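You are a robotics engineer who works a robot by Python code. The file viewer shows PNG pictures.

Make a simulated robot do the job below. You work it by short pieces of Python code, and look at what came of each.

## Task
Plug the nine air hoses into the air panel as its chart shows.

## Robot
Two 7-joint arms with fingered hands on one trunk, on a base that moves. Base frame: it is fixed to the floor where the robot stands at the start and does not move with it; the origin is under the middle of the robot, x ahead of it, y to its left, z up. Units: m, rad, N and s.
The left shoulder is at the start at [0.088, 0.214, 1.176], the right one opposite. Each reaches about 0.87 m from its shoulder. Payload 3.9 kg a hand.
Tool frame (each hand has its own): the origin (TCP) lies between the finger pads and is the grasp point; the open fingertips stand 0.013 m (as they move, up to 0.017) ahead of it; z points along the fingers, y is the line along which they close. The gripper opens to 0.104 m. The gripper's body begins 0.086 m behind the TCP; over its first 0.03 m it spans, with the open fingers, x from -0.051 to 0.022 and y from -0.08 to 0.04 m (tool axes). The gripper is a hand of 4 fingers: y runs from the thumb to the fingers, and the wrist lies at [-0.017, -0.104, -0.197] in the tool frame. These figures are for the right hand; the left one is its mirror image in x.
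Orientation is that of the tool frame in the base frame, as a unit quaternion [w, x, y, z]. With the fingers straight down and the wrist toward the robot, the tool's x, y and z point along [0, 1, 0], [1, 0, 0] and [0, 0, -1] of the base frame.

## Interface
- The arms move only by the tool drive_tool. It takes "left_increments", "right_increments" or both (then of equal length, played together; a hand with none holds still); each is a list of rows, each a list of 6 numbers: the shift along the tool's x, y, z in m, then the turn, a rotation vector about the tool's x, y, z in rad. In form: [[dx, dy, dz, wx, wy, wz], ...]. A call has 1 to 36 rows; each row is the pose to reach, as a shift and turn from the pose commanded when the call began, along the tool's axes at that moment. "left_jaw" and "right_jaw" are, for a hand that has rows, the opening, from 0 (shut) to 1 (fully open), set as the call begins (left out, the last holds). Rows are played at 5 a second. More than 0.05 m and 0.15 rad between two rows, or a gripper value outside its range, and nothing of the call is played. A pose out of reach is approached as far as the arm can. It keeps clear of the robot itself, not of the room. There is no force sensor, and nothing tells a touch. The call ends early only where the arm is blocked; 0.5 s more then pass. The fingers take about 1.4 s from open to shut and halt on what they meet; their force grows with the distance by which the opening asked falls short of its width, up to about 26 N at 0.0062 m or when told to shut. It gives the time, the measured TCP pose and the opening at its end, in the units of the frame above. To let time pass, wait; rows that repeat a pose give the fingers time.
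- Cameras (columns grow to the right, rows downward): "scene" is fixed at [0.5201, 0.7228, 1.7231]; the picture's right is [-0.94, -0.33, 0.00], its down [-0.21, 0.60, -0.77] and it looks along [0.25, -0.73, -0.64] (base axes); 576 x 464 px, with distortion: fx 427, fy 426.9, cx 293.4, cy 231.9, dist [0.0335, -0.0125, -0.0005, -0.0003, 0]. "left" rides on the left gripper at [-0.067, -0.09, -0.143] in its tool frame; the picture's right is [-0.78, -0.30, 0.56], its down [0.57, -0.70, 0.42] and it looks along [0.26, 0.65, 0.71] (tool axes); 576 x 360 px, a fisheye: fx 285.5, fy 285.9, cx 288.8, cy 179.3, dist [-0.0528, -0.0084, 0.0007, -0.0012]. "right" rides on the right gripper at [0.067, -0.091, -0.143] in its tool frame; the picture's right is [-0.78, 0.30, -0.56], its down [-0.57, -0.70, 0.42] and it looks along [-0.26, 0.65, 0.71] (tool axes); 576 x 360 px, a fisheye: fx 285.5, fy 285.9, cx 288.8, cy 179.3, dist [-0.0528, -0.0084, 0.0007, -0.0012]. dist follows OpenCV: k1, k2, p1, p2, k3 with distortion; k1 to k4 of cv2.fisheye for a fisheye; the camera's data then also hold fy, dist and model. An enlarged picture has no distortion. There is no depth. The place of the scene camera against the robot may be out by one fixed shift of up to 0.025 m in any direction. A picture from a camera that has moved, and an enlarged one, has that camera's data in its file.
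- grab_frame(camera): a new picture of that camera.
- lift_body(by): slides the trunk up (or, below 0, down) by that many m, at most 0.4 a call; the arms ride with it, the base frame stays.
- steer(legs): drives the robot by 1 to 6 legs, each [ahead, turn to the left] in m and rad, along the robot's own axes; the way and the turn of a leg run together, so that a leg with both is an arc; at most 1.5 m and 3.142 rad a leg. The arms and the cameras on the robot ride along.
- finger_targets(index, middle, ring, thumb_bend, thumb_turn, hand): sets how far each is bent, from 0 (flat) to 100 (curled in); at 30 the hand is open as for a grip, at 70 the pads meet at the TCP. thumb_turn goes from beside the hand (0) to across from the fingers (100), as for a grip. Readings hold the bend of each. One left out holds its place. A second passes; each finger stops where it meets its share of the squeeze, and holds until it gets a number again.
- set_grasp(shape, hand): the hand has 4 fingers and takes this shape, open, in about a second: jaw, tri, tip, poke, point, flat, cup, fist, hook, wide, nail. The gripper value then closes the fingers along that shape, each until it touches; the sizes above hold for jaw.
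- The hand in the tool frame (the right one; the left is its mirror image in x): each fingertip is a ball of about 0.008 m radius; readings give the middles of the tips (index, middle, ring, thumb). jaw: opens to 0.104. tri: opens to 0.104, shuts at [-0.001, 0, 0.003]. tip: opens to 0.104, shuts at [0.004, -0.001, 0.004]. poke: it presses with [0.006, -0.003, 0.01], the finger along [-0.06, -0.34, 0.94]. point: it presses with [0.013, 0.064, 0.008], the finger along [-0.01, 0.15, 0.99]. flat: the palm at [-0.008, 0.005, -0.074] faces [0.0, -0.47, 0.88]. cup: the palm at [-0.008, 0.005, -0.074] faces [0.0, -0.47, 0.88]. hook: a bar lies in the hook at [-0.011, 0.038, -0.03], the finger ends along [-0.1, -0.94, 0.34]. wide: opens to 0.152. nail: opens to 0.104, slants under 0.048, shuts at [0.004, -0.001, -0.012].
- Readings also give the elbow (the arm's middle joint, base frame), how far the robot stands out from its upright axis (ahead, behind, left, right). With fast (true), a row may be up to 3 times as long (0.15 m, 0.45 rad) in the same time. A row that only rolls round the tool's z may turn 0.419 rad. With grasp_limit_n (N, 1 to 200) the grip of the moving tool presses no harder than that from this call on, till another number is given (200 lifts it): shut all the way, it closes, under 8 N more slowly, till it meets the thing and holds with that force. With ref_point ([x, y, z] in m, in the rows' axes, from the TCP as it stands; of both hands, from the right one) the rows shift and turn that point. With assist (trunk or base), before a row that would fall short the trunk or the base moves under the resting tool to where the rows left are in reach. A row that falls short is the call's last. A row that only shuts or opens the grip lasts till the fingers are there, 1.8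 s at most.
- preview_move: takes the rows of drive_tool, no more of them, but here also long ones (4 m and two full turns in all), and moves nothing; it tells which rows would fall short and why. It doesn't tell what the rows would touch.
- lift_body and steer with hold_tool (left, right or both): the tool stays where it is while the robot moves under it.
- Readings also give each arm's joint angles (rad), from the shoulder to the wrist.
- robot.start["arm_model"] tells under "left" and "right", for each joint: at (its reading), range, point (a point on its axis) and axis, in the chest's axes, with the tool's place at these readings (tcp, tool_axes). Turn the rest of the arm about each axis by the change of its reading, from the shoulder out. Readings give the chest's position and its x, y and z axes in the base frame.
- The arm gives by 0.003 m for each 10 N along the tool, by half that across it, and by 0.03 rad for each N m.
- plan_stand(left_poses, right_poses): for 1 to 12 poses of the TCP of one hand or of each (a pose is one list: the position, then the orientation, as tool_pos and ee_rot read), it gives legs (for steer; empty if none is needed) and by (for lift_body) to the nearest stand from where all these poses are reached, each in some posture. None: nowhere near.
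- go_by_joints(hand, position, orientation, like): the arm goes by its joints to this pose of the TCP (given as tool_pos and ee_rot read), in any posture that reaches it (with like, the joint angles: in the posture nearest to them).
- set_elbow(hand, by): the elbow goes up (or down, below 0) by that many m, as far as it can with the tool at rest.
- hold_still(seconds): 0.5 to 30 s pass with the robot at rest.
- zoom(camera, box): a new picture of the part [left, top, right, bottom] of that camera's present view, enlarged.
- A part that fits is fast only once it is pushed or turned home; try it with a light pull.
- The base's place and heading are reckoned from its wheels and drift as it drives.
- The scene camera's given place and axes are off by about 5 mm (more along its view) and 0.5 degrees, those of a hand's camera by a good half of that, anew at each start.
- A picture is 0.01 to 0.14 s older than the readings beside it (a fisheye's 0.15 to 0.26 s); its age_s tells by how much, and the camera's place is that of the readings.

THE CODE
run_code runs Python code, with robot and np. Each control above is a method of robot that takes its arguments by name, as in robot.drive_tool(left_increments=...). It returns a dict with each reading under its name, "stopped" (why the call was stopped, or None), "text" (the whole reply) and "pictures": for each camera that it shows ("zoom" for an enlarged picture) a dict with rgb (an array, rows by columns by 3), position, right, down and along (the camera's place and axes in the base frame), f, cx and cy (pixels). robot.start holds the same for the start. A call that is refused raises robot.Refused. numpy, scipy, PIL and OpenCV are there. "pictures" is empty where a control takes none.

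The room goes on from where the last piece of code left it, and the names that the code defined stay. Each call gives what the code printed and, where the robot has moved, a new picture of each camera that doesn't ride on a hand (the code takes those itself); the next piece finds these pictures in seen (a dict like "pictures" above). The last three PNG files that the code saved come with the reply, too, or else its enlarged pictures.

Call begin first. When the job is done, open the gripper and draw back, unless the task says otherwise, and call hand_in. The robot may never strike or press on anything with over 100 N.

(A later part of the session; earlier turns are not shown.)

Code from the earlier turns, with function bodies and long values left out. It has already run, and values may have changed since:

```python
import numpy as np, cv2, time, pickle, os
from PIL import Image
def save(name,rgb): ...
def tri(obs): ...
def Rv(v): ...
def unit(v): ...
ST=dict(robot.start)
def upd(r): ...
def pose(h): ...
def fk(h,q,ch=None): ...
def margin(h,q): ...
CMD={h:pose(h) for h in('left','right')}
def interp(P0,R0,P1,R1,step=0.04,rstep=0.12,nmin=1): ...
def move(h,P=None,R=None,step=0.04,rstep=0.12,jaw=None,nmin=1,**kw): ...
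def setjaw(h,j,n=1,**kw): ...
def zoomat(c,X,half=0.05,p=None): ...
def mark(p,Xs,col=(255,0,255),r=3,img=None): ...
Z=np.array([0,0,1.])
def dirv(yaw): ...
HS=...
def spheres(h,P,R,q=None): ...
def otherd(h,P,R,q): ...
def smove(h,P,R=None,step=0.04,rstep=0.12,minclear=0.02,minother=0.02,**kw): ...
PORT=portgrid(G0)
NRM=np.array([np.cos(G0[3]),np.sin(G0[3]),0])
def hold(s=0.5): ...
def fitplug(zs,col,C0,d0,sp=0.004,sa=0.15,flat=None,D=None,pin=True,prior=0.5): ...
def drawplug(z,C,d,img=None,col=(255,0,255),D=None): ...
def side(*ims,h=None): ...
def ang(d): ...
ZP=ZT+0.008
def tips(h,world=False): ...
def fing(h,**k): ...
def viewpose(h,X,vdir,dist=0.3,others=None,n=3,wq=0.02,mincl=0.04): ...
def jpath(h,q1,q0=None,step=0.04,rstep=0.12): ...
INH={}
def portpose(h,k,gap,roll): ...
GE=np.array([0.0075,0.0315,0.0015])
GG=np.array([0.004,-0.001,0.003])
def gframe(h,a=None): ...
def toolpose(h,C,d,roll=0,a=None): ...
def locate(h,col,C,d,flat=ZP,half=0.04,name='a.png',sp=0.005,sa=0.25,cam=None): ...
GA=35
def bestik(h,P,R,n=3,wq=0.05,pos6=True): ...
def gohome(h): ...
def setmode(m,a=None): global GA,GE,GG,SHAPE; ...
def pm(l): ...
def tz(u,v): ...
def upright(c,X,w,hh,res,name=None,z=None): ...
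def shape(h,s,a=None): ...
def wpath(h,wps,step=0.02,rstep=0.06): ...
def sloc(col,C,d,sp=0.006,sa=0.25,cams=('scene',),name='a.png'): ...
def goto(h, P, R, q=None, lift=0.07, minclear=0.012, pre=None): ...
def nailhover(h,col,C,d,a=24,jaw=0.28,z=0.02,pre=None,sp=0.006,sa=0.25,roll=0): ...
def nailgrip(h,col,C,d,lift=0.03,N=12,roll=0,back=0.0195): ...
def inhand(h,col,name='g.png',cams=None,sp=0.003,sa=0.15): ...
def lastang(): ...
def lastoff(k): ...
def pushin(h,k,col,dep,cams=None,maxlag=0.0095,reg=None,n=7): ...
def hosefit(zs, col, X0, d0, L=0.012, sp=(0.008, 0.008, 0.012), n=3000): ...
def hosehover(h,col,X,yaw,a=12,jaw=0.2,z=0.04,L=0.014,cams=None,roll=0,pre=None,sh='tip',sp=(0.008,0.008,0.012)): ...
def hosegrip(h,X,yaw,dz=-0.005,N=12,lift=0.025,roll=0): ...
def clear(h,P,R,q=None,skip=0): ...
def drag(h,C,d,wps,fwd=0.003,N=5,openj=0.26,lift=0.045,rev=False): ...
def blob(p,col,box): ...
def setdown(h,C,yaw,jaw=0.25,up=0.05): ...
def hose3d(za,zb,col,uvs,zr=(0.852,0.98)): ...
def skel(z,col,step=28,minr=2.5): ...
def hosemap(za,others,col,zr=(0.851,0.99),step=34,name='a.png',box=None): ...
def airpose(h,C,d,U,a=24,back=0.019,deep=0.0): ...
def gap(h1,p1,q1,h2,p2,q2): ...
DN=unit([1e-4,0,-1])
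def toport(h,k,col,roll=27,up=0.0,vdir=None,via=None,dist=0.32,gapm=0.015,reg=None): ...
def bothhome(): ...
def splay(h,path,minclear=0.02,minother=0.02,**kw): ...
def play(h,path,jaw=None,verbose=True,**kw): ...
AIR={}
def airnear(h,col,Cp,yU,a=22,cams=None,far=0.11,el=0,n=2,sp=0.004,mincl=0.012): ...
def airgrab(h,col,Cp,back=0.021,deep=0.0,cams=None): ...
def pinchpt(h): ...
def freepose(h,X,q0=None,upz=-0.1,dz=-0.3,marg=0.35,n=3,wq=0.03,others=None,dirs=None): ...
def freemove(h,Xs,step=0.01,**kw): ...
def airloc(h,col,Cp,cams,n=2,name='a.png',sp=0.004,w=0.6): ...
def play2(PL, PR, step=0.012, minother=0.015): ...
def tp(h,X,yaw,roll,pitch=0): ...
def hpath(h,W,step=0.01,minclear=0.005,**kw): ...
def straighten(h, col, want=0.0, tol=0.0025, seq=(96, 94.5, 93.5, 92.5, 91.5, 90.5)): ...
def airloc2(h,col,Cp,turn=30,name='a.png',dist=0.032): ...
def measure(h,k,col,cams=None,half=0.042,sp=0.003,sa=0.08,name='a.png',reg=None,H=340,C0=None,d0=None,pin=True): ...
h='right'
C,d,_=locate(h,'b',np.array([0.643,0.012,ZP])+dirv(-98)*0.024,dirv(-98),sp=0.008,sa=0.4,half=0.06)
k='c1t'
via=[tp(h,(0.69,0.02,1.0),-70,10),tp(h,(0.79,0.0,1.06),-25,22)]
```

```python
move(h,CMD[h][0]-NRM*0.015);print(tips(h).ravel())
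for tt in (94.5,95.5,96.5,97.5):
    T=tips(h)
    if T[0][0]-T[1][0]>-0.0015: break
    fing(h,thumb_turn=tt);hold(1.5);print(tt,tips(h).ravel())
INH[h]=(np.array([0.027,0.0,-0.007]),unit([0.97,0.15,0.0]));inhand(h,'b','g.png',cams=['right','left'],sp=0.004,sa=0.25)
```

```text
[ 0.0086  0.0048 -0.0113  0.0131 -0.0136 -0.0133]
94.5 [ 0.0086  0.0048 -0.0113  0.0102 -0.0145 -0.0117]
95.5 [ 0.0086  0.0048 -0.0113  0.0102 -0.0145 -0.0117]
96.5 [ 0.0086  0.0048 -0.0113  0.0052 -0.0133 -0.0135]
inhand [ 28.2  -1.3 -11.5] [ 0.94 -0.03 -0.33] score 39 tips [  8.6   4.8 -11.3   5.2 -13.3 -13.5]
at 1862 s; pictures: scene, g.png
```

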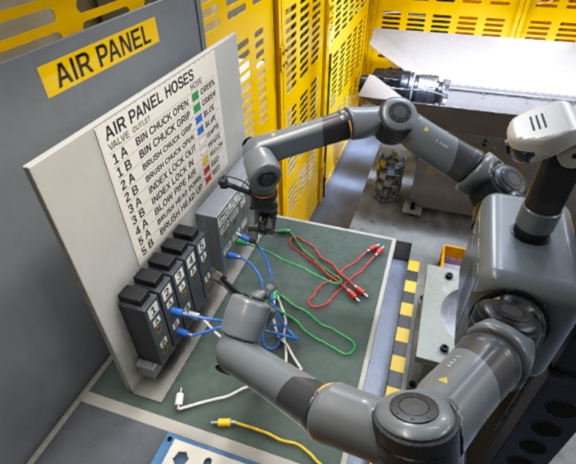

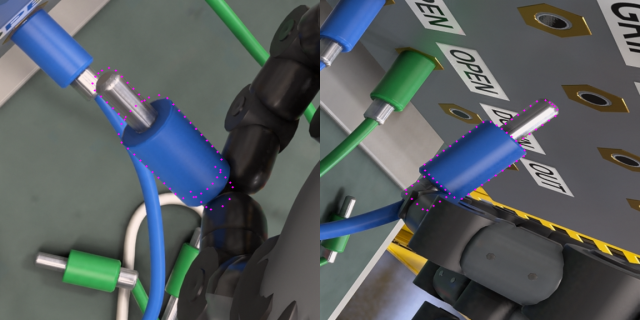

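```python
keep=INH['right']
for nm,c,u in (('p16',[18.2,-11.2,-5.4],[0.84,-0.46,0.28]),('p8',[19,-11.2,-8],[0.87,-0.46,0.14]),('p22',[20,-11,-2],[0.83,-0.42,0.37])):
    INH['right']=(np.array(c)*1e-3,unit(u))
    for kk,rs in (('c1t',(15,30,45)),('c3b',(27,40)),('5B',(30,50))):
        for r in rs:
            P,R=portpose('right',kk,-0.0157,r);q=bestik('right',P,R);W=spheres('right',P,R)
            print(nm,kk,r,None if q is None else (round(margin('right',q),2),round(clear('right',P,R,q)[0]*1e3),clear('right',P,R,q)[1]),(W[12,:3]-PORT[kk]).round(3),(W[[7,8],0]+W[[7,8],3]-PORT[kk][0]).round(3))
INH['right']=keep
```

```text
p16 c1t 15 (0.17, 4, (2, 8)) [0.03  0.023 0.172] [-0.006 -0.005]
p16 c1t 30 (0.34, 4, (2, 8)) [ 0.031 -0.022  0.172] [-0.006 -0.004]
p16 c1t 45 (0.49, 4, (2, 8)) [ 0.032 -0.066  0.16 ] [-0.006 -0.004]
p16 c3b 27 (0.47, 2, (2, 12)) [ 0.031 -0.013  0.173] [-0.006 -0.004]
p16 c3b 40 (0.56, -6, (2, 12)) [ 0.032 -0.052  0.165] [-0.006 -0.004]
p16 5B 30 None [ 0.031 -0.022  0.172] [-0.006 -0.004]
p16 5B 50 (0.41, -17, (2, 12)) [ 0.032 -0.079  0.154] [-0.006 -0.004]
p8 c1t 15 None [0.052 0.027 0.162] [-0.005  0.002]
p8 c1t 30 (0.12, -14, (3, 12)) [ 0.053 -0.016  0.163] [-0.005  0.002]
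p8 c1t 45 (0.33, -14, (3, 12)) [ 0.054 -0.058  0.153] [-0.005  0.002]
p8 c3b 27 (0.36, -14, (3, 12)) [ 0.053 -0.008  0.164] [-0.005  0.002]
p8 c3b 40 (0.42, -14, (3, 12)) [ 0.053 -0.044  0.157] [-0.005  0.002]
p8 5B 30 None [ 0.053 -0.016  0.163] [-0.005  0.002]
p8 5B 50 None [ 0.054 -0.071  0.147] [-0.005  0.002]
p22 c1t 15 (0.3, 11, (2, 7)) [0.01  0.025 0.178] [-0.011 -0.013]
p22 c1t 30 (0.46, 11, (2, 7)) [ 0.011 -0.022  0.178] [-0.011 -0.013]
p22 c1t 45 (0.6, 11, (2, 7)) [ 0.012 -0.068  0.166] [-0.011 -0.012]
p22 c3b 27 (0.56, 8, (2, 12)) [ 0.011 -0.013  0.179] [-0.011 -0.013]
p22 c3b 40 (0.66, 0, (2, 12)) [ 0.012 -0.053  0.171] [-0.011 -0.012]
p22 5B 30 (0.08, -13, (2, 12)) [ 0.011 -0.022  0.178] [-0.011 -0.013]
p22 5B 50 (0.65, -11, (2, 12)) [ 0.012 -0.082  0.16 ] [-0.011 -0.012]
at 1862 s; pictures: none, as the robot has not moved
```

```python
P,R=CMD['left'];smove('left',P+[-0.02,0.1,0.03],R);print(gohome('left'))
ok=hpath(h,[((0.80,0.0,1.06),-25,22),((0.69,0.02,1.0),-70,10),((0.648,0.012,0.895),-105,0)],0.015);hold()
inhand(h,'b',None,sp=0.004,sa=0.25)
for N in (6,3,1.5):
    upd(robot.drive_tool(right_increments=[[0]*6]*3,grasp_limit_n=N));hold(1.5);print(N,end=' ');inhand(h,'b','g.png',sp=0.004,sa=0.25)
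```

```text
True
moved True
inhand [ 24.9  -3.9 -13. ] [ 0.96 -0.04 -0.28] score 48 tips [  8.6   4.8 -11.3   5.2 -13.3 -13.5]
6 inhand [ 25.2  -4.4 -11.1] [ 0.98 -0.04 -0.2 ] score 48 tips [  7.2   4.9 -10.1   5.2 -13.3 -13.5]
3 inhand [26.6 -5.4 -8.2] [ 0.99 -0.09 -0.11] score 45 tips [  8.1   6.5  -9.1   6.4 -13.1 -12.9]
1.5 inhand [26.3 -4.7 -9.3] [ 0.98  0.09 -0.15] score 2 tips [  7.8   4.7 -11.1   5.5 -11.3 -13.9]
at 1880 s; pictures: scene, g.png
```

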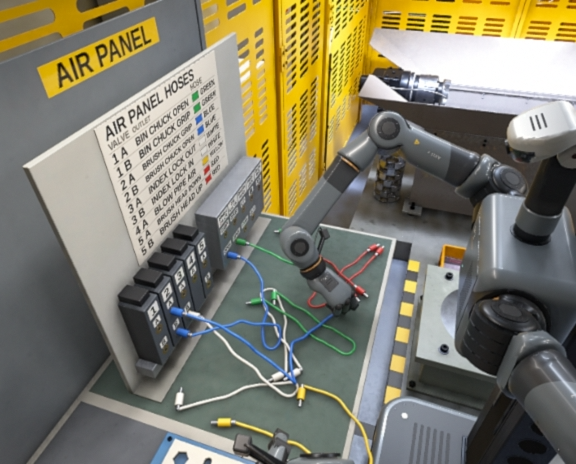

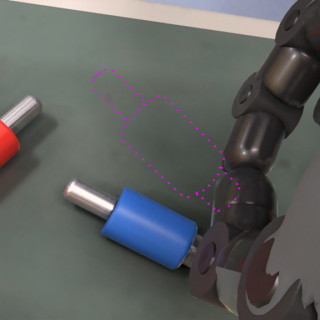

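```python
setjaw(h,0.28,grasp_limit_n=12);hold()
C,d,_=locate(h,'b',np.array([0.643,-0.008,ZP]),dirv(-110),sp=0.01,sa=0.35,half=0.06,name=None)
C,d=nailhover(h,'b',C,d,a=24)
if C is not None: s=nailgrip(h,'b',C,d,back=0.0225)
```

```text
plug [ 0.6529 -0.0073  0.86  ] (-114.5, 2.3) score 50.9
plug [ 0.6518 -0.0059  0.86  ] (-115.5, -0.4) score 44.9
touch lag [np.float64(0.5), np.float64(1.7)] tips z [0.8631 0.862 ]
width 0.0006 0.0
inhand [ 21.7 -11.4   0.2] [ 0.88 -0.41  0.24] score 54 tips [  8.    4.  -12.6  -0.3 -13.  -12.8]
at 1891 s; pictures: scene, a.png, g.png
```

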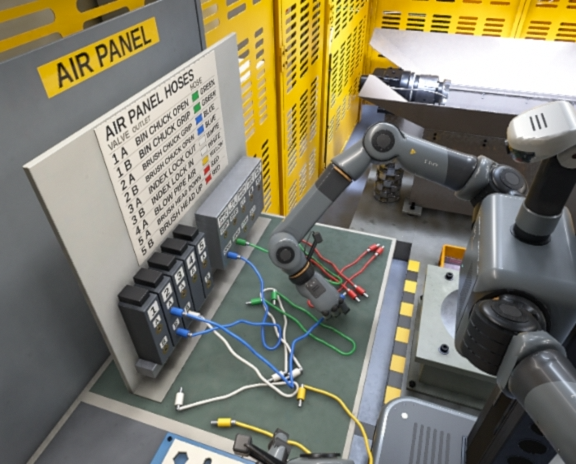

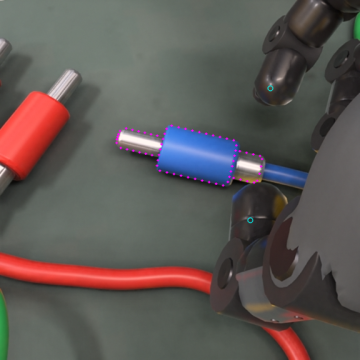

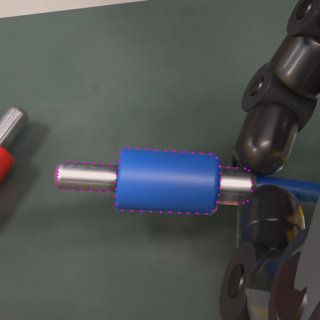

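```python
setmode('nail',22);P,R=toolpose(h,(0.63,0.008,ZP),dirv(-100),0);move(h,P+Z*0.02,R,step=0.01);move(h,P+Z*0.003,R,step=0.006);hold();setjaw(h,0.28);move(h,P+Z*0.02,R,step=0.008);hold()
C,d,_=locate(h,'b',np.array([0.63,0.008,ZP])+dirv(-85)*0.026,dirv(-85),sp=0.008,sa=0.4,half=0.06)
s=nailgrip(h,'b',C,d,back=0.0195)
```

```text
plug [ 0.6252 -0.0048  0.86  ] (-119.3, -0.5) score 42.7
touch lag [np.float64(-0.5), np.float64(0.1), np.float64(-0.3), np.float64(0.8), np.float64(-0.2)] tips z [0.8575 0.8583]
width 0.0046 0.0013
inhand [ 18.7 -11.6  -4.8] [ 0.86 -0.42  0.28] score 45 tips [  8.7   4.6 -11.9   0.1 -15.7 -13.3]
at 1904 s; pictures: scene, a.png, g.png
```

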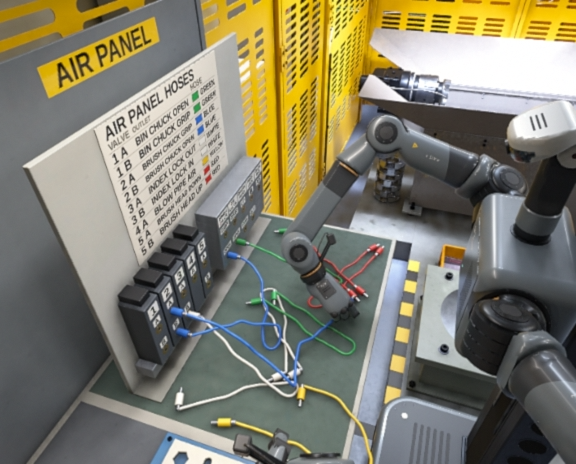

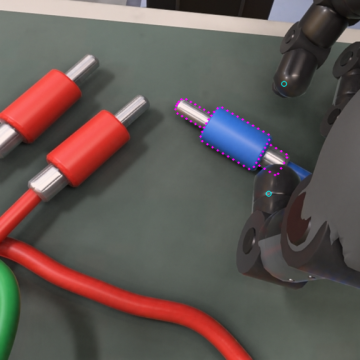

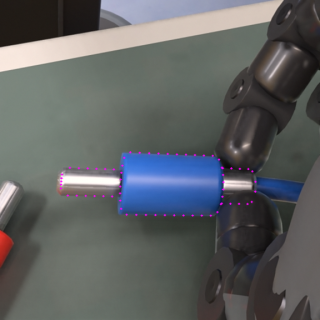

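```python
src='''
def setN(h,N,n=2): upd(robot.drive_tool(**{h+'_increments':[[0]*6]*n,'grasp_limit_n':N}))
def inang(h):
    u=INH[h][1];return np.degrees(np.arcsin(u[1])),np.degrees(np.arctan2(u[2],abs(u[0])))
def halfturn(h,col,lim=0.0055,seq=(98,97,96,95,94.3,93.6,93,92.4,91.8,91.2)):
    sx=1 if h=='right' else -1
    for tt in seq:
        T=tips(h)
        if (T[0][0]-T[1][0])*sx<lim: break
        fing(h,thumb_turn=tt);hold(0.8);print(tt,end=' ')
    T=tips(h);print('thumb behind by %.1f'%((T[0][0]-T[1][0])*sx*1e3))
    INH[h]=(np.array([sx*0.022,-0.007,-0.005]),unit([sx*0.96,-0.2,0.22]));return inhand(h,col,'g.png',sp=0.004,sa=0.25)
def droop(h,col,N=4,want=18,n=4):
    setN(h,N)
    for i in range(n):
        hold(1.0);s=inhand(h,col,'g.png',sp=0.003,sa=0.2)
        if inang(h)[1]>want or s<20: break
    setN(h,12);hold();return inhand(h,col,'g.png',sp=0.003,sa=0.2)
'''
open('/workdir/lib45.py','w').write(src);exec(src)
halfturn(h,'b');g1=np.array(Image.open('g.png'));droop(h,'b');save('g.png',side(g1,np.array(Image.open('g.png'))))
```

```text
98 thumb behind by 1.3
inhand [24.6 -2.6 -2.5] [ 0.99 -0.09  0.06] score 51 tips [  8.7   4.6 -11.9   7.4 -15.6 -11.8]
inhand [23.9 -2.8 -1.6] [ 0.99 -0.12  0.06] score 52 tips [  7.3   5.5  -9.5   6.2 -16.7 -12.7]
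inhand [23.9 -2.9 -1.7] [ 0.99 -0.12  0.06] score 52 tips [  7.3   5.5  -9.5   6.2 -16.7 -12.7]
inhand [23.9 -2.9 -1.7] [ 0.99 -0.13  0.06] score 53 tips [  7.3   5.5  -9.5   6.2 -16.7 -12.7]
inhand [23.9 -2.9 -1.7] [ 0.99 -0.12  0.06] score 52 tips [  7.3   5.5  -9.5   6.2 -16.7 -12.7]
inhand [23.8 -2.9 -1.6] [ 0.99 -0.13  0.06] score 52 tips [  7.3   5.5  -9.5   6.2 -16.7 -12.7]
at 1911 s; pictures: scene, g.png
```

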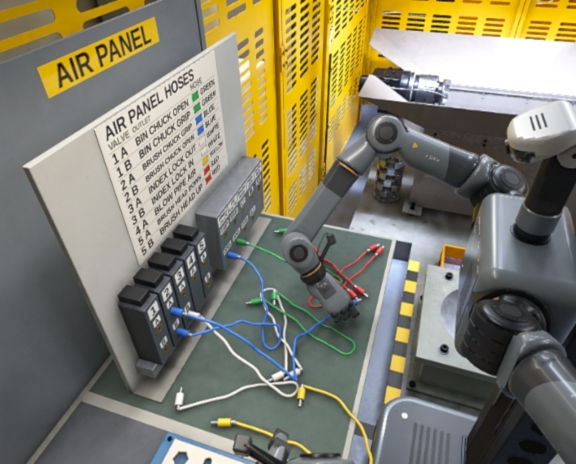

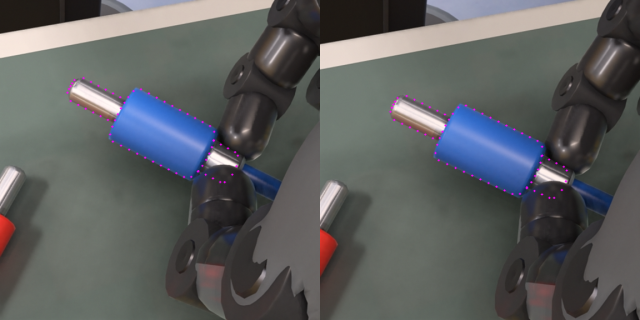

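```python
via=[tp(h,(0.69,0.02,1.0),-70,10),tp(h,(0.79,0.0,1.06),-25,22)]
print(toport(h,k,'b',30,6,via=via,gapm=0.02));print(tips(h).ravel())
```

```text
view left cost 0.000 dir [-0.42  0.8   0.42] dist 0.32 q [ 1.48  1.56 -1.69  1.8  -0.61  0.88 -1.86] P [0.79  0.137 1.015]
 reg right [0. 0. 0.] q 0.10; reg left [ 1.7  1.1 -0.4] q 0.53;
 tip gap 21.1 left -10.8 up 16.8 | yaw -16.7 pitch 16.1 | score 31 | inhand [ 23.9  -5.5 -13.1] [ 0.97  0.04 -0.24]
True
[ 0.0073  0.0055 -0.0095  0.007  -0.0157 -0.0118]
at 1923 s; pictures: scene, a.png
```

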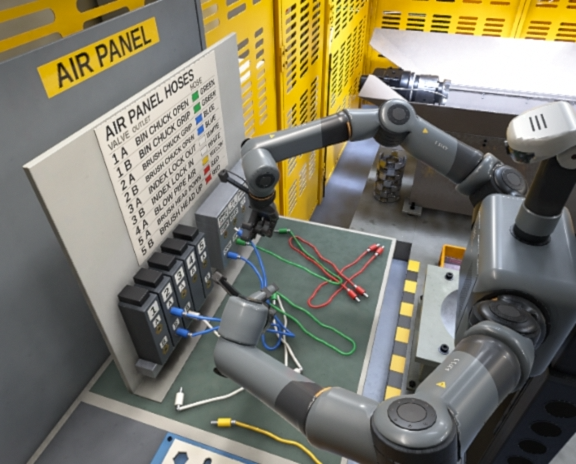

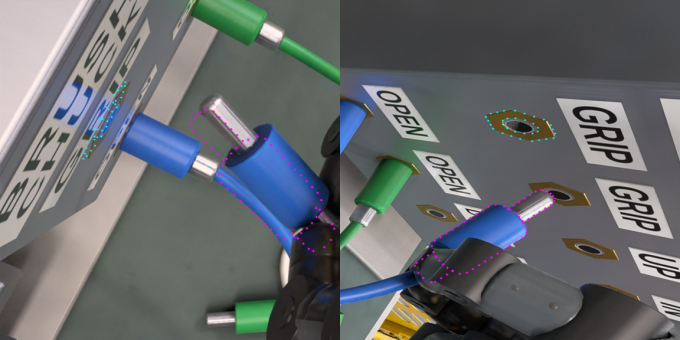

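```python
P,R=CMD['left'];smove('left',P+[-0.03,0.14,0.04],R)
ok=hpath(h,[((0.84,-0.04,1.07),-25,25),((0.73,-0.10,1.11),-75,25,-15)],0.015);hold()
X0=np.array([0.73,0.01,1.05]);Po,Ro,qo=viewpose('left',X0,[-0.7,0.65,0.25],0.3);print(splay('left',jpath('left',qo),minclear=0.015));hold()
zl=zoomat('left',X0,0.1);zs=zoomat('scene',X0,0.12);HM=hosemap(zl,[zs],'b',(0.95,1.15),step=45);save('b.png',zs['rgb'][::2,::2]);print(pinchpt(h))
```

```text
moved True
view left cost 0.011 dir [-0.65  0.72  0.25] dist 0.25 q [-0.23  1.26  0.06  2.31 -1.45  0.72 -2.73] P [0.655 0.113 0.969]
True
0(679,135,1040) 1(883,34,986) 2(682,117,1033) 3(-1093,2982,1121) 4(705,89,1032) 5(735,59,1044) 6(742,25,1056) 7(682,127,1049)
[ 0.736  -0.1033  1.1098]
at 1935 s; pictures: scene, a.png, b.png
```

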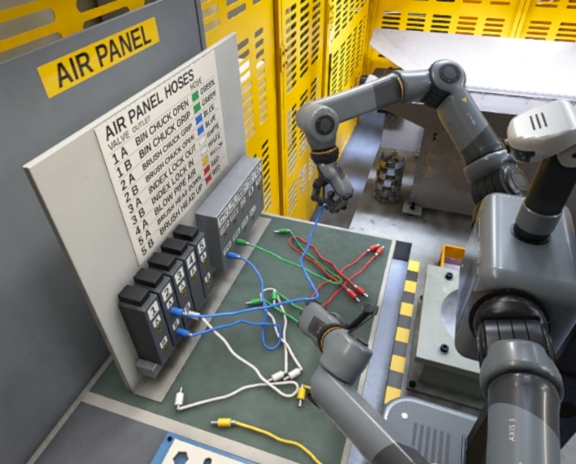

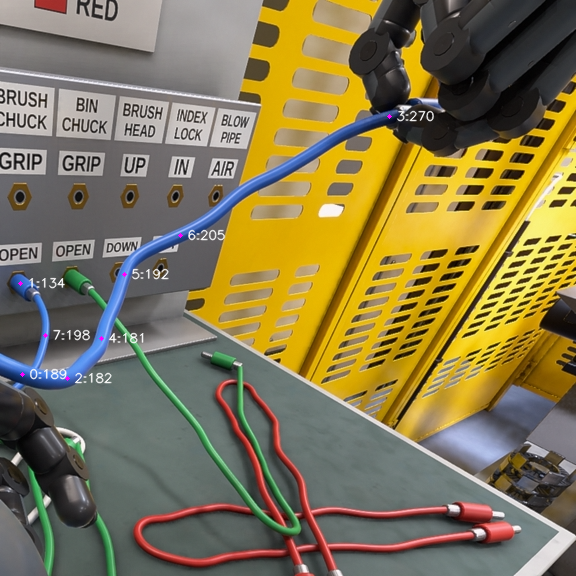

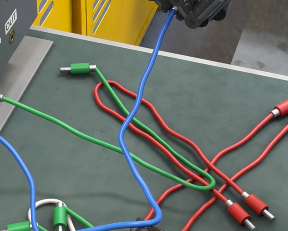

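```python
P,R=CMD['left'];print(smove('left',P+[-0.06,0.08,0.0],R),smove('left',P+[-0.07,0.14,0.14],R));print(gohome('left'))
shape('left','tip',12);setjaw('left',0.3);Xg=np.array([0.741,0.012,1.063])
for yaw,r,p in ((-90,20,22),(-90,0,22),(-90,-20,22)):
    P,R=tp('left',Xg,yaw,r,p);q=bestik('left',P,R);print(yaw,r,p,None if q is None else (round(margin('left',q),2),round(otherd('left',P,R,q),3),round(clear('left',P,R,q)[0],3)))
```

```text
!! short left 0.008 0.013 ['left hand out of reach, approached as far as the arm can']
False True
True
-90 20 22 (0.61, 0.069, 0.154)
-90 0 22 (0.34, 0.066, 0.178)
-90 -20 22 (0.1, 0.064, 0.197)
at 1948 s; pictures: scene
```

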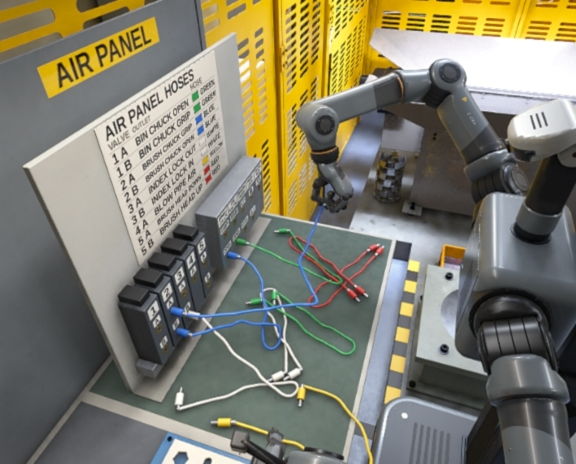

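```python
P,R=tp('left',Xg,-90,15,22);up=R@gframe('left')[2]
print(goto('left',P+up*0.035,R));hold()
dh=unit([0,-0.92,0.39]);zs_=[zoomat('left',Xg,0.05),zoomat('scene',Xg,0.06)]
X1,d1,s,Xs=hosefit(zs_,'b',Xg,dh,0.015,(0.008,0.008,0.008));print(X1,ang(d1),s)
save('a.png',side(*[mark(z_,Xs,r=3) for z_ in zs_],h=320))
```

```text
True
[0.7459 0.0125 1.0643] (-101.0, 19.6) -1.056311906730459
at 1953 s; pictures: scene, a.png
```

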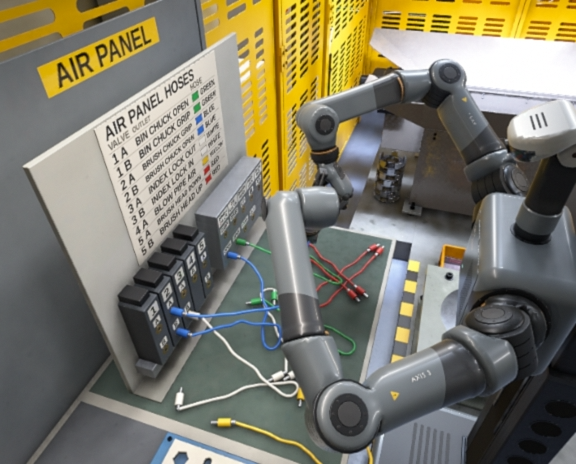

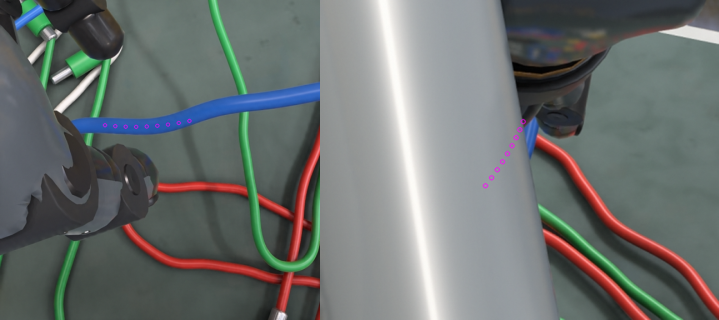

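```python
P,R=tp('left',X1,-97,15,20);up=R@gframe('left')[2];move('left',P+up*0.02,R,step=0.01);move('left',P-up*0.007,R,step=0.008);setjaw('left',0.0,grasp_limit_n=12);hold()
z1=zoomat('left',pinchpt('left'),0.05);move('left',P-up*0.007+[0,-0.005,0.02],R,step=0.008);hold();print(tips('left').ravel())
save('a.png',side(z1['rgb'],zoomat('left',pinchpt('left'),0.05)['rgb'],h=320))
```

```text
[-0.0078 -0.0013  0.002   0.0036  0.0001  0.0008]
at 1960 s; pictures: scene, a.png
```

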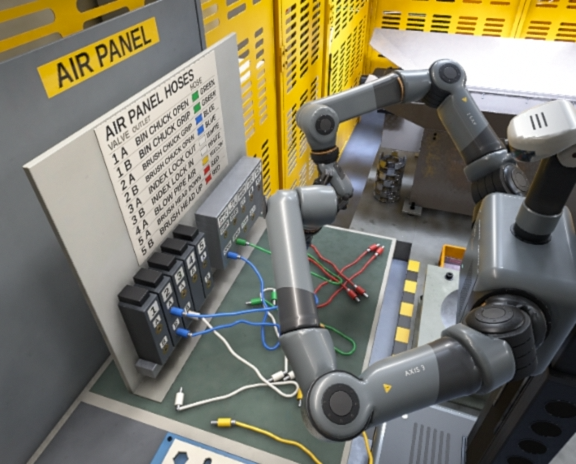

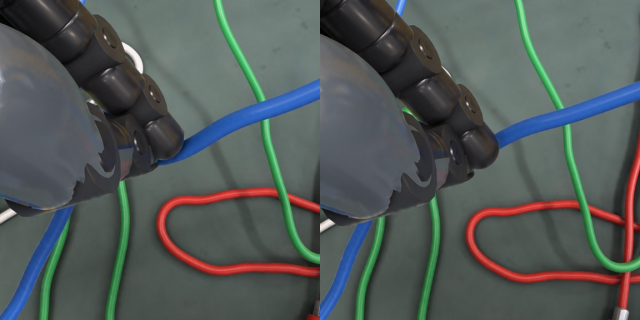

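```python
setjaw('left',0.32);zs_=[]
for r in (-15,45,15):
    P,R=tp('left',X1,-97,r,20);up=R@gframe('left')[2];print(smove('left',P+up*0.025,R,step=0.02,minother=0.015));hold(0.8);zs_.append(zoomat('left',X1,0.05))
X2,d2,s,Xs=hosefit(zs_,'b',X1+[0,-0.012,0],dh,0.015,(0.008,0.008,0.015));print(X2,ang(d2),s)
save('a.png',side(*[mark(z_,Xs,r=3) for z_ in zs_],h=300))
```

```text
True
True
True
[ 0.7465 -0.0025  1.0571] (-91.9, 32.5) 2.4952205008631947
at 1969 s; pictures: scene, a.png
```

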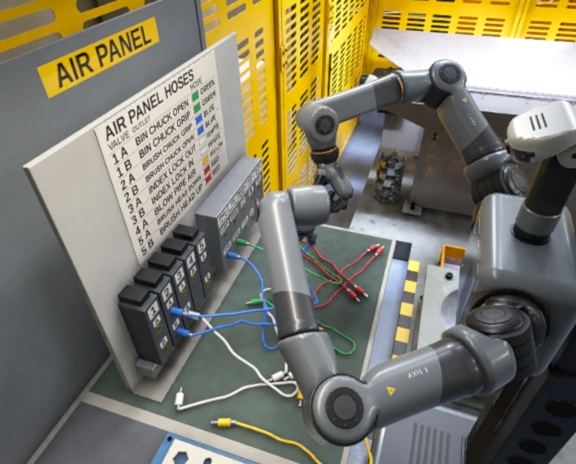

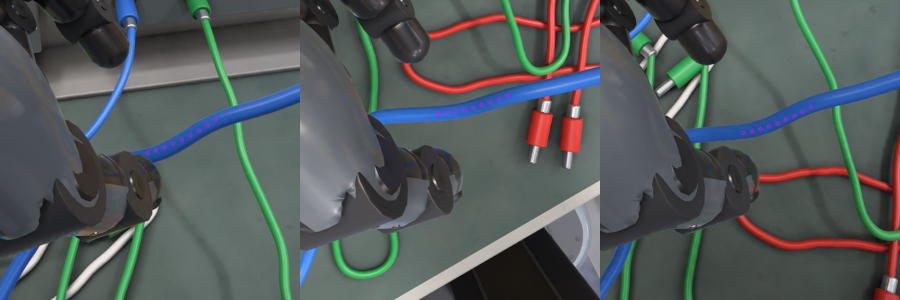

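```python
P,R=tp('left',X2,-92,15,26);up=R@gframe('left')[2];print(smove('left',P+up*0.02,R,step=0.01,minother=0.015));move('left',P-up*0.005,R,step=0.008);setjaw('left',0.0,grasp_limit_n=12);hold()
z1=zoomat('left',pinchpt('left'),0.05);move('left',P-up*0.005+[0,-0.005,0.02],R,step=0.008);hold();print(tips('left').ravel())
save('a.png',side(z1['rgb'],zoomat('left',pinchpt('left'),0.05)['rgb'],h=280))
```

```text
True
[-0.0075  0.0039  0.0045 -0.0008 -0.0084  0.0037]
at 1975 s; pictures: scene, a.png
```

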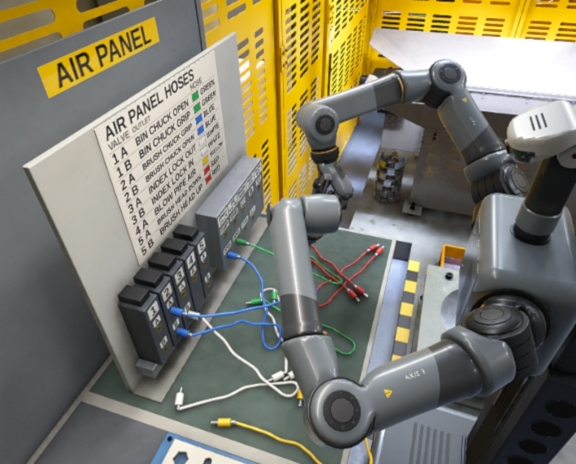

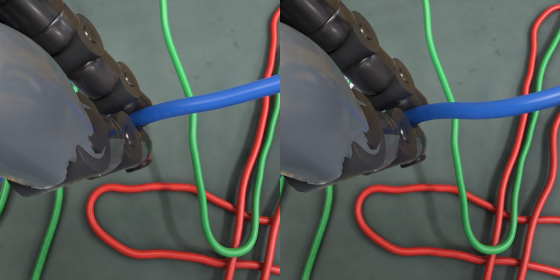

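```python
setjaw('right',0.3);hold();P,R=CMD['right'];print(smove('right',P-R[:,2]*0.04,R,step=0.012,minother=0.01),smove('right',P+[0,-0.14,0.06],R))
hpath('left',[((0.73,0.05,1.14),-90,20,0)],0.012)
upd(robot.set_grasp(shape='tri',hand='right'))
for j in (0.4,0.25,0.15,0.08,0.0):
    setjaw('right',j);hold();print(j,ST['right_gripper_width'],(np.array(ST['right_fingertips'])*1e3).round(1).tolist(),ST['right_bend'])
setjaw('right',0.15);hold()
X=pose('right')[0];save('a.png',side(zoomat('right',X,0.06)['rgb'],zoomat('scene',X,0.08)['rgb'],zoomat('scene',(0.73,-0.02,1.08),0.1)['rgb'],h=320))
```

```text
True True
moved True
0.4 0.0409 [[8.9, 29.0, 4.4], [-10.7, 28.0, 3.6], [-30.8, -7.0, -53.8], [-0.1, -29.6, 3.2]] [54.0, 54.0, 95.0, 53.0, 100.0]
0.25 0.0261 [[8.8, 21.0, 3.6], [-10.7, 20.0, 3.6], [-30.8, -7.0, -53.8], [-0.9, -21.7, 2.9]] [60.0, 60.0, 95.0, 60.0, 100.0]
0.15 0.0164 [[8.0, 16.1, 3.9], [-11.5, 16.1, 4.6], [-30.8, -7.0, -53.8], [-0.2, -17.4, 3.6]] [64.0, 64.0, 95.0, 64.0, 100.0]
0.08 0.0082 [[8.2, 12.3, 3.6], [-10.7, 11.8, 3.8], [-30.2, -7.4, -54.2], [0.8, -12.4, 2.6]] [67.0, 67.0, 95.0, 67.0, 100.0]
0.0 0.0 [[6.3, 4.9, 3.9], [-11.0, 3.0, 3.2], [-30.3, -6.9, -60.6], [-0.5, -3.7, 1.9]] [70.0, 72.0, 100.0, 71.0, 100.0]
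at 1995 s; pictures: scene, a.png
```

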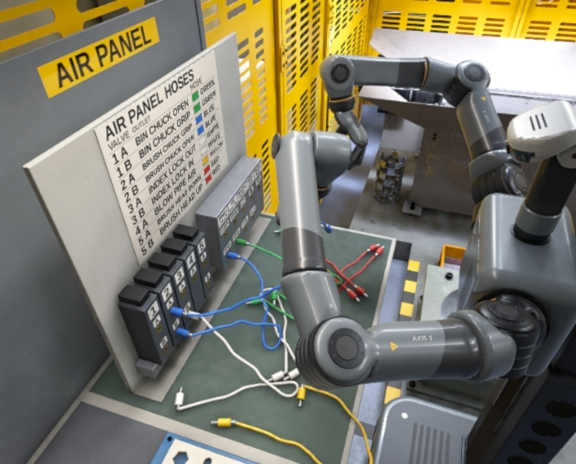

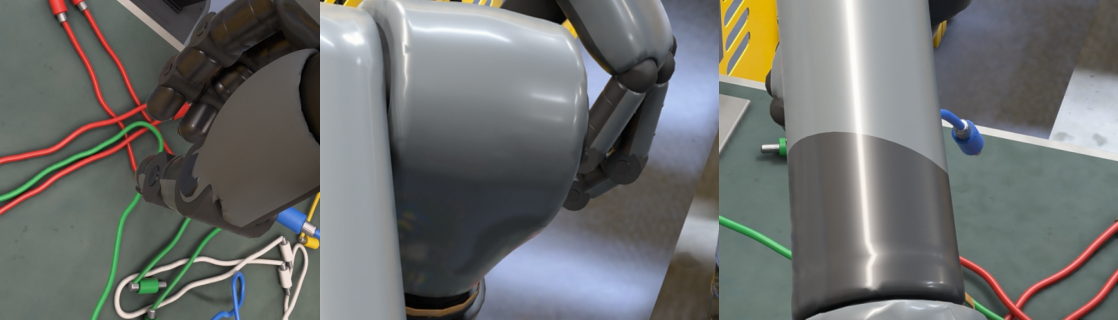

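```python
src='''
def setmode(m,a):
    global GA,GG,GE
    GA=a
    if m=='nail': GG=np.array([0.0045,-0.001,-0.0115]);GE=np.array([0.006,0.0315,0.0008])
    elif m=='tri': GG=np.array([0.0085,-0.0005,0.003]);GE=np.array([0.0,0.03,0.0])
    else: GG=np.array([0.004,-0.001,0.003]);GE=np.array([0.0075,0.0315,0.0015])
def tp(h,X,yaw,roll,pitch=0):
    s=ST[h+'_shape'];setmode(s,{'nail':20,'tri':15}.get(s,12));d=dirv(yaw)*np.cos(np.radians(pitch))+Z*np.sin(np.radians(pitch));return toolpose(h,X,d,roll)
def trinear(h,col,Cp,yU,a=15,far=0.11,turn=30,dist=0.034,sp=0.006,mincl=0.012):
    shape(h,'tri',a);setjaw(h,0.36);U=dirv(yU);zs=[];AIR.update(U=U,a=a)
    U0=Rv(Z*np.radians(turn))@U;P,R=airpose(h,Cp,-Z,U0,a,back=0);q=bestik(h,P+U0*far,R)
    if q is None: print('no ik');return None
    path=jpath(h,q);path+=interp(*path[-1],P+U0*(dist+0.008),R,0.02)
    if not splay(h,path,minclear=mincl,minother=0.012): return None
    hold(0.8);zs.append(zoomat(h,Cp,0.055));C,d,s=fitplug(zs,col,Cp,DN,sp,0.1);print(' first',C,d.round(2),'%.0f'%s)
    P,R=airpose(h,C if s>25 else Cp,-Z,U,a,back=0)
    if not smove(h,P+U*dist,R,step=0.02,minclear=0.008,minother=0.012): return None
    hold(0.8);zs.append(zoomat(h,C,0.05));C,d,s=fitplug(zs,col,C,DN,0.004,0.1);hold(0.5)
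    z3=zoomat(h,C,0.05);C1,d1,s1=fitplug([z3],col,C,d,0.002,0.05);print(' two views',C,d.round(2),'%.0f'%s,'| again',C1,'%.0f'%s1)
    save('a.png',side(*[drawplug(z,C,d) for z in zs+[z3]],h=280));AIR['dd']=d;return C
def trigrab(h,col,Cp,N=20,fwd=0.0,deep=0.0,cam2=None):
    U=AIR['U'];setmode('tri',AIR['a']);P,R=airpose(h,Cp,AIR['dd'],U,AIR['a'],back=fwd,deep=deep);cam2=cam2 or ('left' if h=='right' else 'right')
    move(h,P+U*0.025,R,step=0.01);move(h,P,R,step=0.008);hold();z3=zoomat(h,Cp,0.045);z2=zoomat(cam2,Cp,0.045)
    setjaw(h,0.0,grasp_limit_n=N);hold();P1,R1=pose(h);INH[h]=(R1.T@(Cp-P1),R1.T@AIR['dd']);print('w',ST[h+'_gripper_width'],(np.array(ST[h+'_fingertips'])[[0,1,3]]*1e3).round(1).tolist())
    s=inhand(h,col,'g.png',cams=[h],sp=0.002,sa=0.12);g=np.array(Image.open('g.png'));save('g.png',side(z3['rgb'],z2['rgb'],g,zoomat(cam2,Cp,0.045)['rgb'],h=280));return s
def hangloc(col,X0,cams,half=0.09,name='b.png'):
    # the fattest spot of that colour near X0 in each view, then a fit
    zs=[zoomat(c,X0,half) for c in cams];obs=[(z,blob(z,col,(8,8,z['rgb'].shape[1]-8,z['rgb'].shape[0]-8))) for z in zs];C,e=tri(obs);print('hang',C,np.round(e,4))
    save(name,side(*[mark(z,C,r=10) for z in zs],h=260));return C
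'''
open('/workdir/lib46.py','w').write(src);exec(src)
Cp=hangloc('b',np.array([0.72,-0.05,1.08]),['left','scene'],0.05)
```

```text
hang [ 0.7096 -0.0634  1.0647] [0.0025 0.0025]
at 1995 s; pictures: b.png
```

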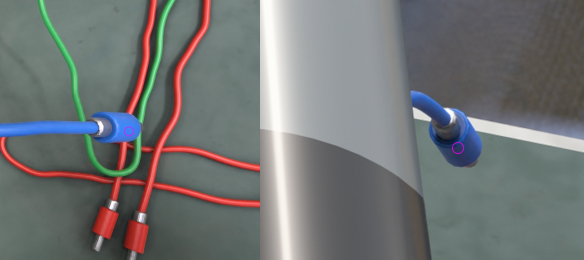

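```python
src=open('/workdir/lib46.py').read().replace("def trinear(h,col,Cp,yU,a=15,","def trinear(h,col,Cp,yU,d0=DN,a=15,").replace("airpose(h,Cp,-Z,U0,a,back=0)","airpose(h,Cp,d0,U0,a,back=0)").replace("fitplug(zs,col,Cp,DN,sp,0.1)","fitplug(zs,col,Cp,d0,sp,0.12)").replace("P,R=airpose(h,C if s>25 else Cp,-Z,U,a,back=0)","P,R=airpose(h,C if s>25 else Cp,d if s>25 else d0,U,a,back=0)").replace("fitplug(zs,col,C,DN,0.004,0.1)","fitplug(zs,col,C,d,0.004,0.1)")
open('/workdir/lib46.py','w').write(src);exec(src)
zs_=[zoomat('left',Cp,0.045),zoomat('scene',Cp,0.045)];Cp,dp,s=fitplug(zs_,'b',Cp,unit([-0.1,-0.3,-1]),0.004,0.25);print(Cp,dp,s)
Cp=trinear('right','b',Cp,-115,d0=dp)
```

```text
[ 0.7108 -0.0614  1.0719] [-0.1699 -0.4977 -0.8506] 27.184208631515503
 first [ 0.7152 -0.0604  1.0801] [-0.23 -0.42 -0.88] 24
 two views [ 0.7118 -0.0553  1.08  ] [-0.1  -0.55 -0.83] 23 | again [ 0.7119 -0.0551  1.0809] 25
at 2004 s; pictures: scene, a.png
```

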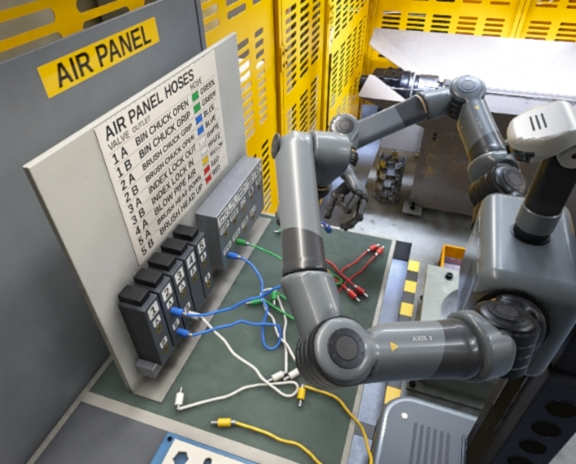

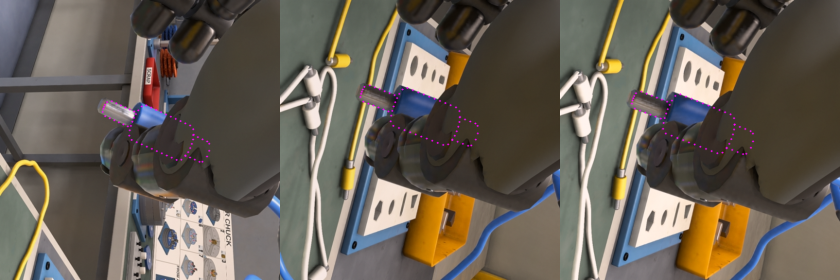

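```python
src='''
def trinear(h,col,Cp,yU,d0=DN,a=15,far=0.11,turn=30,dist=0.038,sp=0.006,mincl=0.012,there=False):
    shape(h,'tri',a);setjaw(h,0.36);U=unit(dirv(yU)-d0*(d0@dirv(yU)));zs=[];AIR.update(U=U,a=a)
    U0=Rv(-d0*np.radians(turn))@U;P,R=airpose(h,Cp,d0,U0,a,back=0.026)
    if there: path=interp(*CMD[h],P+U0*(dist+0.006),R,0.02,0.1)
    else:
        q=bestik(h,P+U0*far,R)
        if q is None: print('no ik');return None
        path=jpath(h,q);path+=interp(*path[-1],P+U0*(dist+0.006),R,0.02)
    if not splay(h,path,minclear=mincl,minother=0.01): return None
    hold(0.8);zs.append(zoomat(h,Cp,0.05));C,d,s=fitplug(zs,col,Cp,d0,sp,0.12);print(' first',C,d.round(2),'%.0f'%s)
    if s<25: C,d=Cp,d0
    P,R=airpose(h,C,d,U,a,back=0.026)
    if not smove(h,P+U*dist,R,step=0.02,minclear=0.008,minother=0.01): return None
    hold(0.8);zs.append(zoomat(h,C,0.05));C,d,s=fitplug(zs,col,C,d,0.004,0.1);hold(0.5)
    z3=zoomat(h,C,0.05);C1,d1,s1=fitplug([z3],col,C,d,0.002,0.05);print(' two views',C,d.round(2),'%.0f'%s,'| again',C1,'%.0f'%s1)
    save('a.png',side(*[drawplug(z,C,d) for z in zs+[z3]],h=260));AIR['dd']=d;AIR['s']=s;return C
'''
open('/workdir/lib47.py','w').write(src);exec(src)
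Cp=trinear('right','b',np.array([0.712,-0.059,1.077]),-115,d0=unit([-0.15,-0.5,-0.85]),there=True)
```

```text
first [ 0.713  -0.0555  1.0786] [-0.   -0.66 -0.75] 52
 two views [ 0.7086 -0.0495  1.0743] [-0.1  -0.5  -0.86] 41 | again [ 0.7097 -0.0532  1.0765] 52
at 2013 s; pictures: scene, a.png
```

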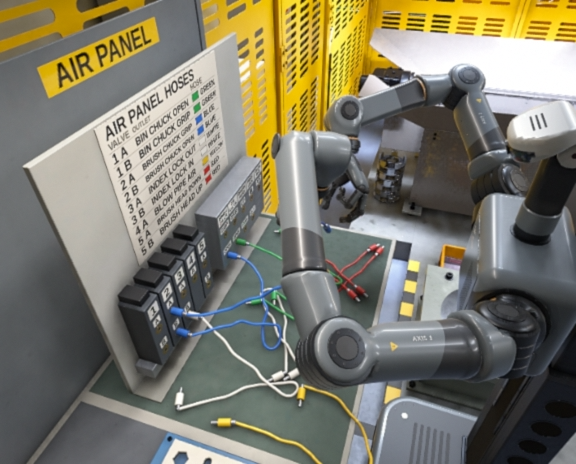

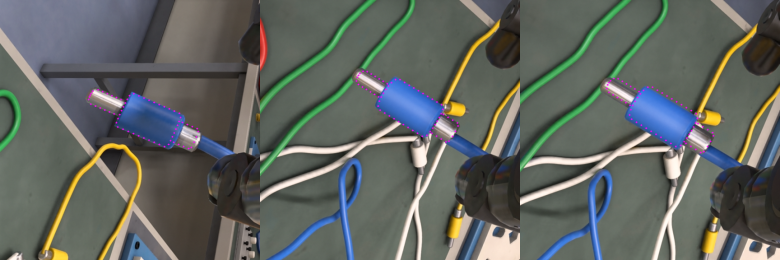

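```python
h='right';print(pose('left')[0]-CMD['left'][0])
Cp=np.array([0.7105,-0.054,1.0765]);dp=unit([-0.1,-0.52,-0.85]);U=AIR['U'];P,R=airpose(h,Cp,dp,U,15,back=0.018);smove(h,P+U*0.026,R,step=0.01,minother=0.01);hold(1)
for i in range(2):
    zs_=[zoomat('right',Cp,0.05),zoomat('left',Cp,0.06)];C,d,s=fitplug(zs_,'b',Cp,dp,0.004,0.1);print(C,d,s);hold(0.6)
P,R=pose(h);T=P+np.array(ST['right_fingertips'])[[0,1,3]]@R.T
save('a.png',side(*[mark(z,T,(0,255,255),5,drawplug(z,C,d)) for z in zs_],h=420))
```

```text
[-0.0002 -0.0027  0.0008]
[ 0.7129 -0.0557  1.0782] [-0.0655 -0.4914 -0.8685] 29.775059461593628
[ 0.7127 -0.0556  1.0782] [-0.0684 -0.487  -0.8707] 30.04595959186554
at 2016 s; pictures: scene, a.png
```

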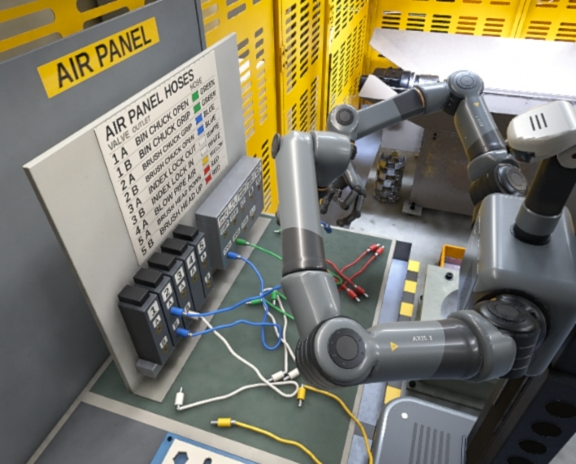

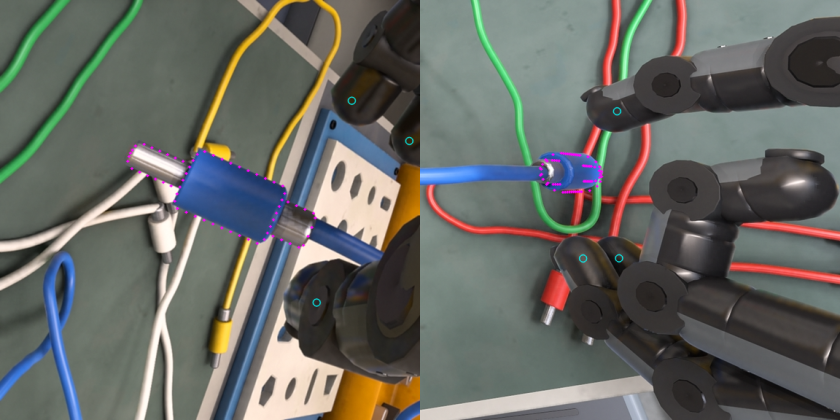

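```python
Cp=C.copy();AIR['dd']=d;s=trigrab(h,'b',Cp,N=20,deep=0.001)
hold(4);print((np.array(ST[h+'_fingertips'])[[0,1,3]]*1e3).round(1).tolist());inhand(h,'b','g2.png',cams=['right','left'],sp=0.002,sa=0.1)
```

```text
w 0.0057 [[8.5, 11.4, 5.3], [-11.1, 8.6, 4.0], [-1.2, -14.9, 3.6]]
inhand [ 7.7 -1.3  2.5] [ 0.96 -0.12  0.24] score 40 tips [  8.5  11.4   5.3  -1.2 -14.9   3.6]
[[8.2, 10.6, 5.2], [-11.1, 8.6, 4.0], [-1.2, -14.9, 3.6]]
inhand [ 7.7 -1.3  2.4] [ 0.96 -0.14  0.23] score 29 tips [  8.2  10.6   5.2  -1.2 -14.9   3.6]
at 2026 s; pictures: scene, g.png, g2.png
```

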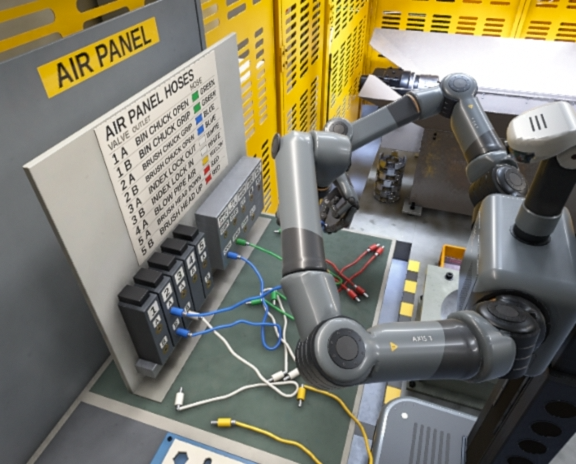

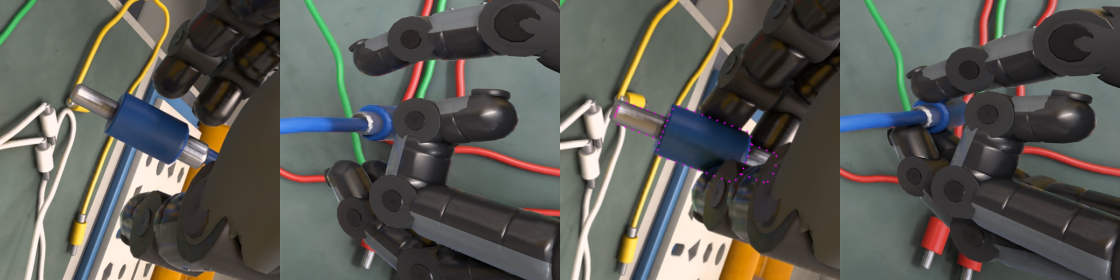

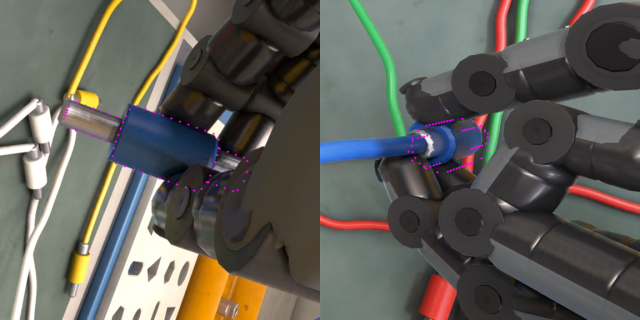

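```python
src='''
def spheres(h,P,R,q=None):
    S=HS.copy()
    if ST[h+'_fingertips'][0][2]<-0.006: S[[0,1,2,7]]=[[0.008,0.012,-0.012,0.008],[0.003,-0.018,-0.012,0.008],[0.01,0.036,-0.017,0.009],[0.003,-0.042,-0.018,0.009]]
    elif ST[h+'_shape']=='tri': S[[0,1,2,7]]=[[0.008,0.013,0.004,0.008],[0.0,-0.016,0.003,0.009],[0.011,0.035,-0.03,0.011],[0.002,-0.032,-0.02,0.011]]
    if h=='left':S[:,0]*=-1
    W=np.c_[P+S[:,:3]@R.T,S[:,3]]
    if q is not None:
        _,_,pts,axs=fk(h,q);ex=[]
        w=pts[5]-axs[5]*((pts[5]-pts[4])@axs[5])
        for t in (0,0.33,0.66,1): ex.append(np.r_[pts[4]*(1-t)+w*t,0.05])
        ex.append(np.r_[pts[3],0.065]);W=np.vstack([W,ex])
    return W
def letgo(h,away,j=0.33):
    setjaw(h,j);hold();P,R=CMD[h];up=R@gframe(h,12)[2];a=smove(h,P+up*0.04,R,step=0.012,minother=0.005);b=smove(h,P+up*0.06+np.array(away),R,minother=0.01);return a and b
'''
open('/workdir/lib48.py','w').write(src);exec(src)
print(letgo('left',[-0.02,0.15,0.02]));setmode('tri',15)
for r in (20,30):
    P,R=portpose(h,k,-0.0157,r);q=bestik(h,P,R);W=spheres(h,P,R);print(r,margin(h,q),clear(h,P,R,q),clear(h,P,R,q,2),(W[12,:3]-PORT[k]).round(3))
via=[tp(h,(0.79,-0.04,1.08),-35,25,-20)]
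print(toport(h,k,'b',27,0,via=via,gapm=0.018));print((np.array(ST[h+'_fingertips'])[[0,1,3]]*1e3).round(1).tolist())
```

```text
True
20 0.37010768349882506 (0.004526860489165192, (2, 8)) (0.004526860489165192, (2, 8)) [0.024 0.033 0.187]
30 0.4720644236698399 (0.004526860489165192, (2, 8)) (0.004526860489165192, (2, 8)) [ 0.025 -0.     0.189]
view left cost 0.001 dir [-0.42  0.8   0.42] dist 0.32 q [ 1.03  1.46 -1.    1.84 -1.35  0.95 -0.8 ] P [0.839 0.144 1.003]
 reg right [0. 0. 0.] q 0.06; reg left [-1.2 -0.  -1.2] q 0.54;
 tip gap 13.4 left 1.3 up -3.1 | yaw 0.1 pitch -0.9 | score 35 | inhand [10.4 -0.3  6.2] [ 0.96 -0.13  0.25]
True
[[8.2, 10.6, 5.2], [-11.1, 8.6, 4.0], [-1.2, -14.9, 3.6]]
at 2042 s; pictures: scene, a.png
```

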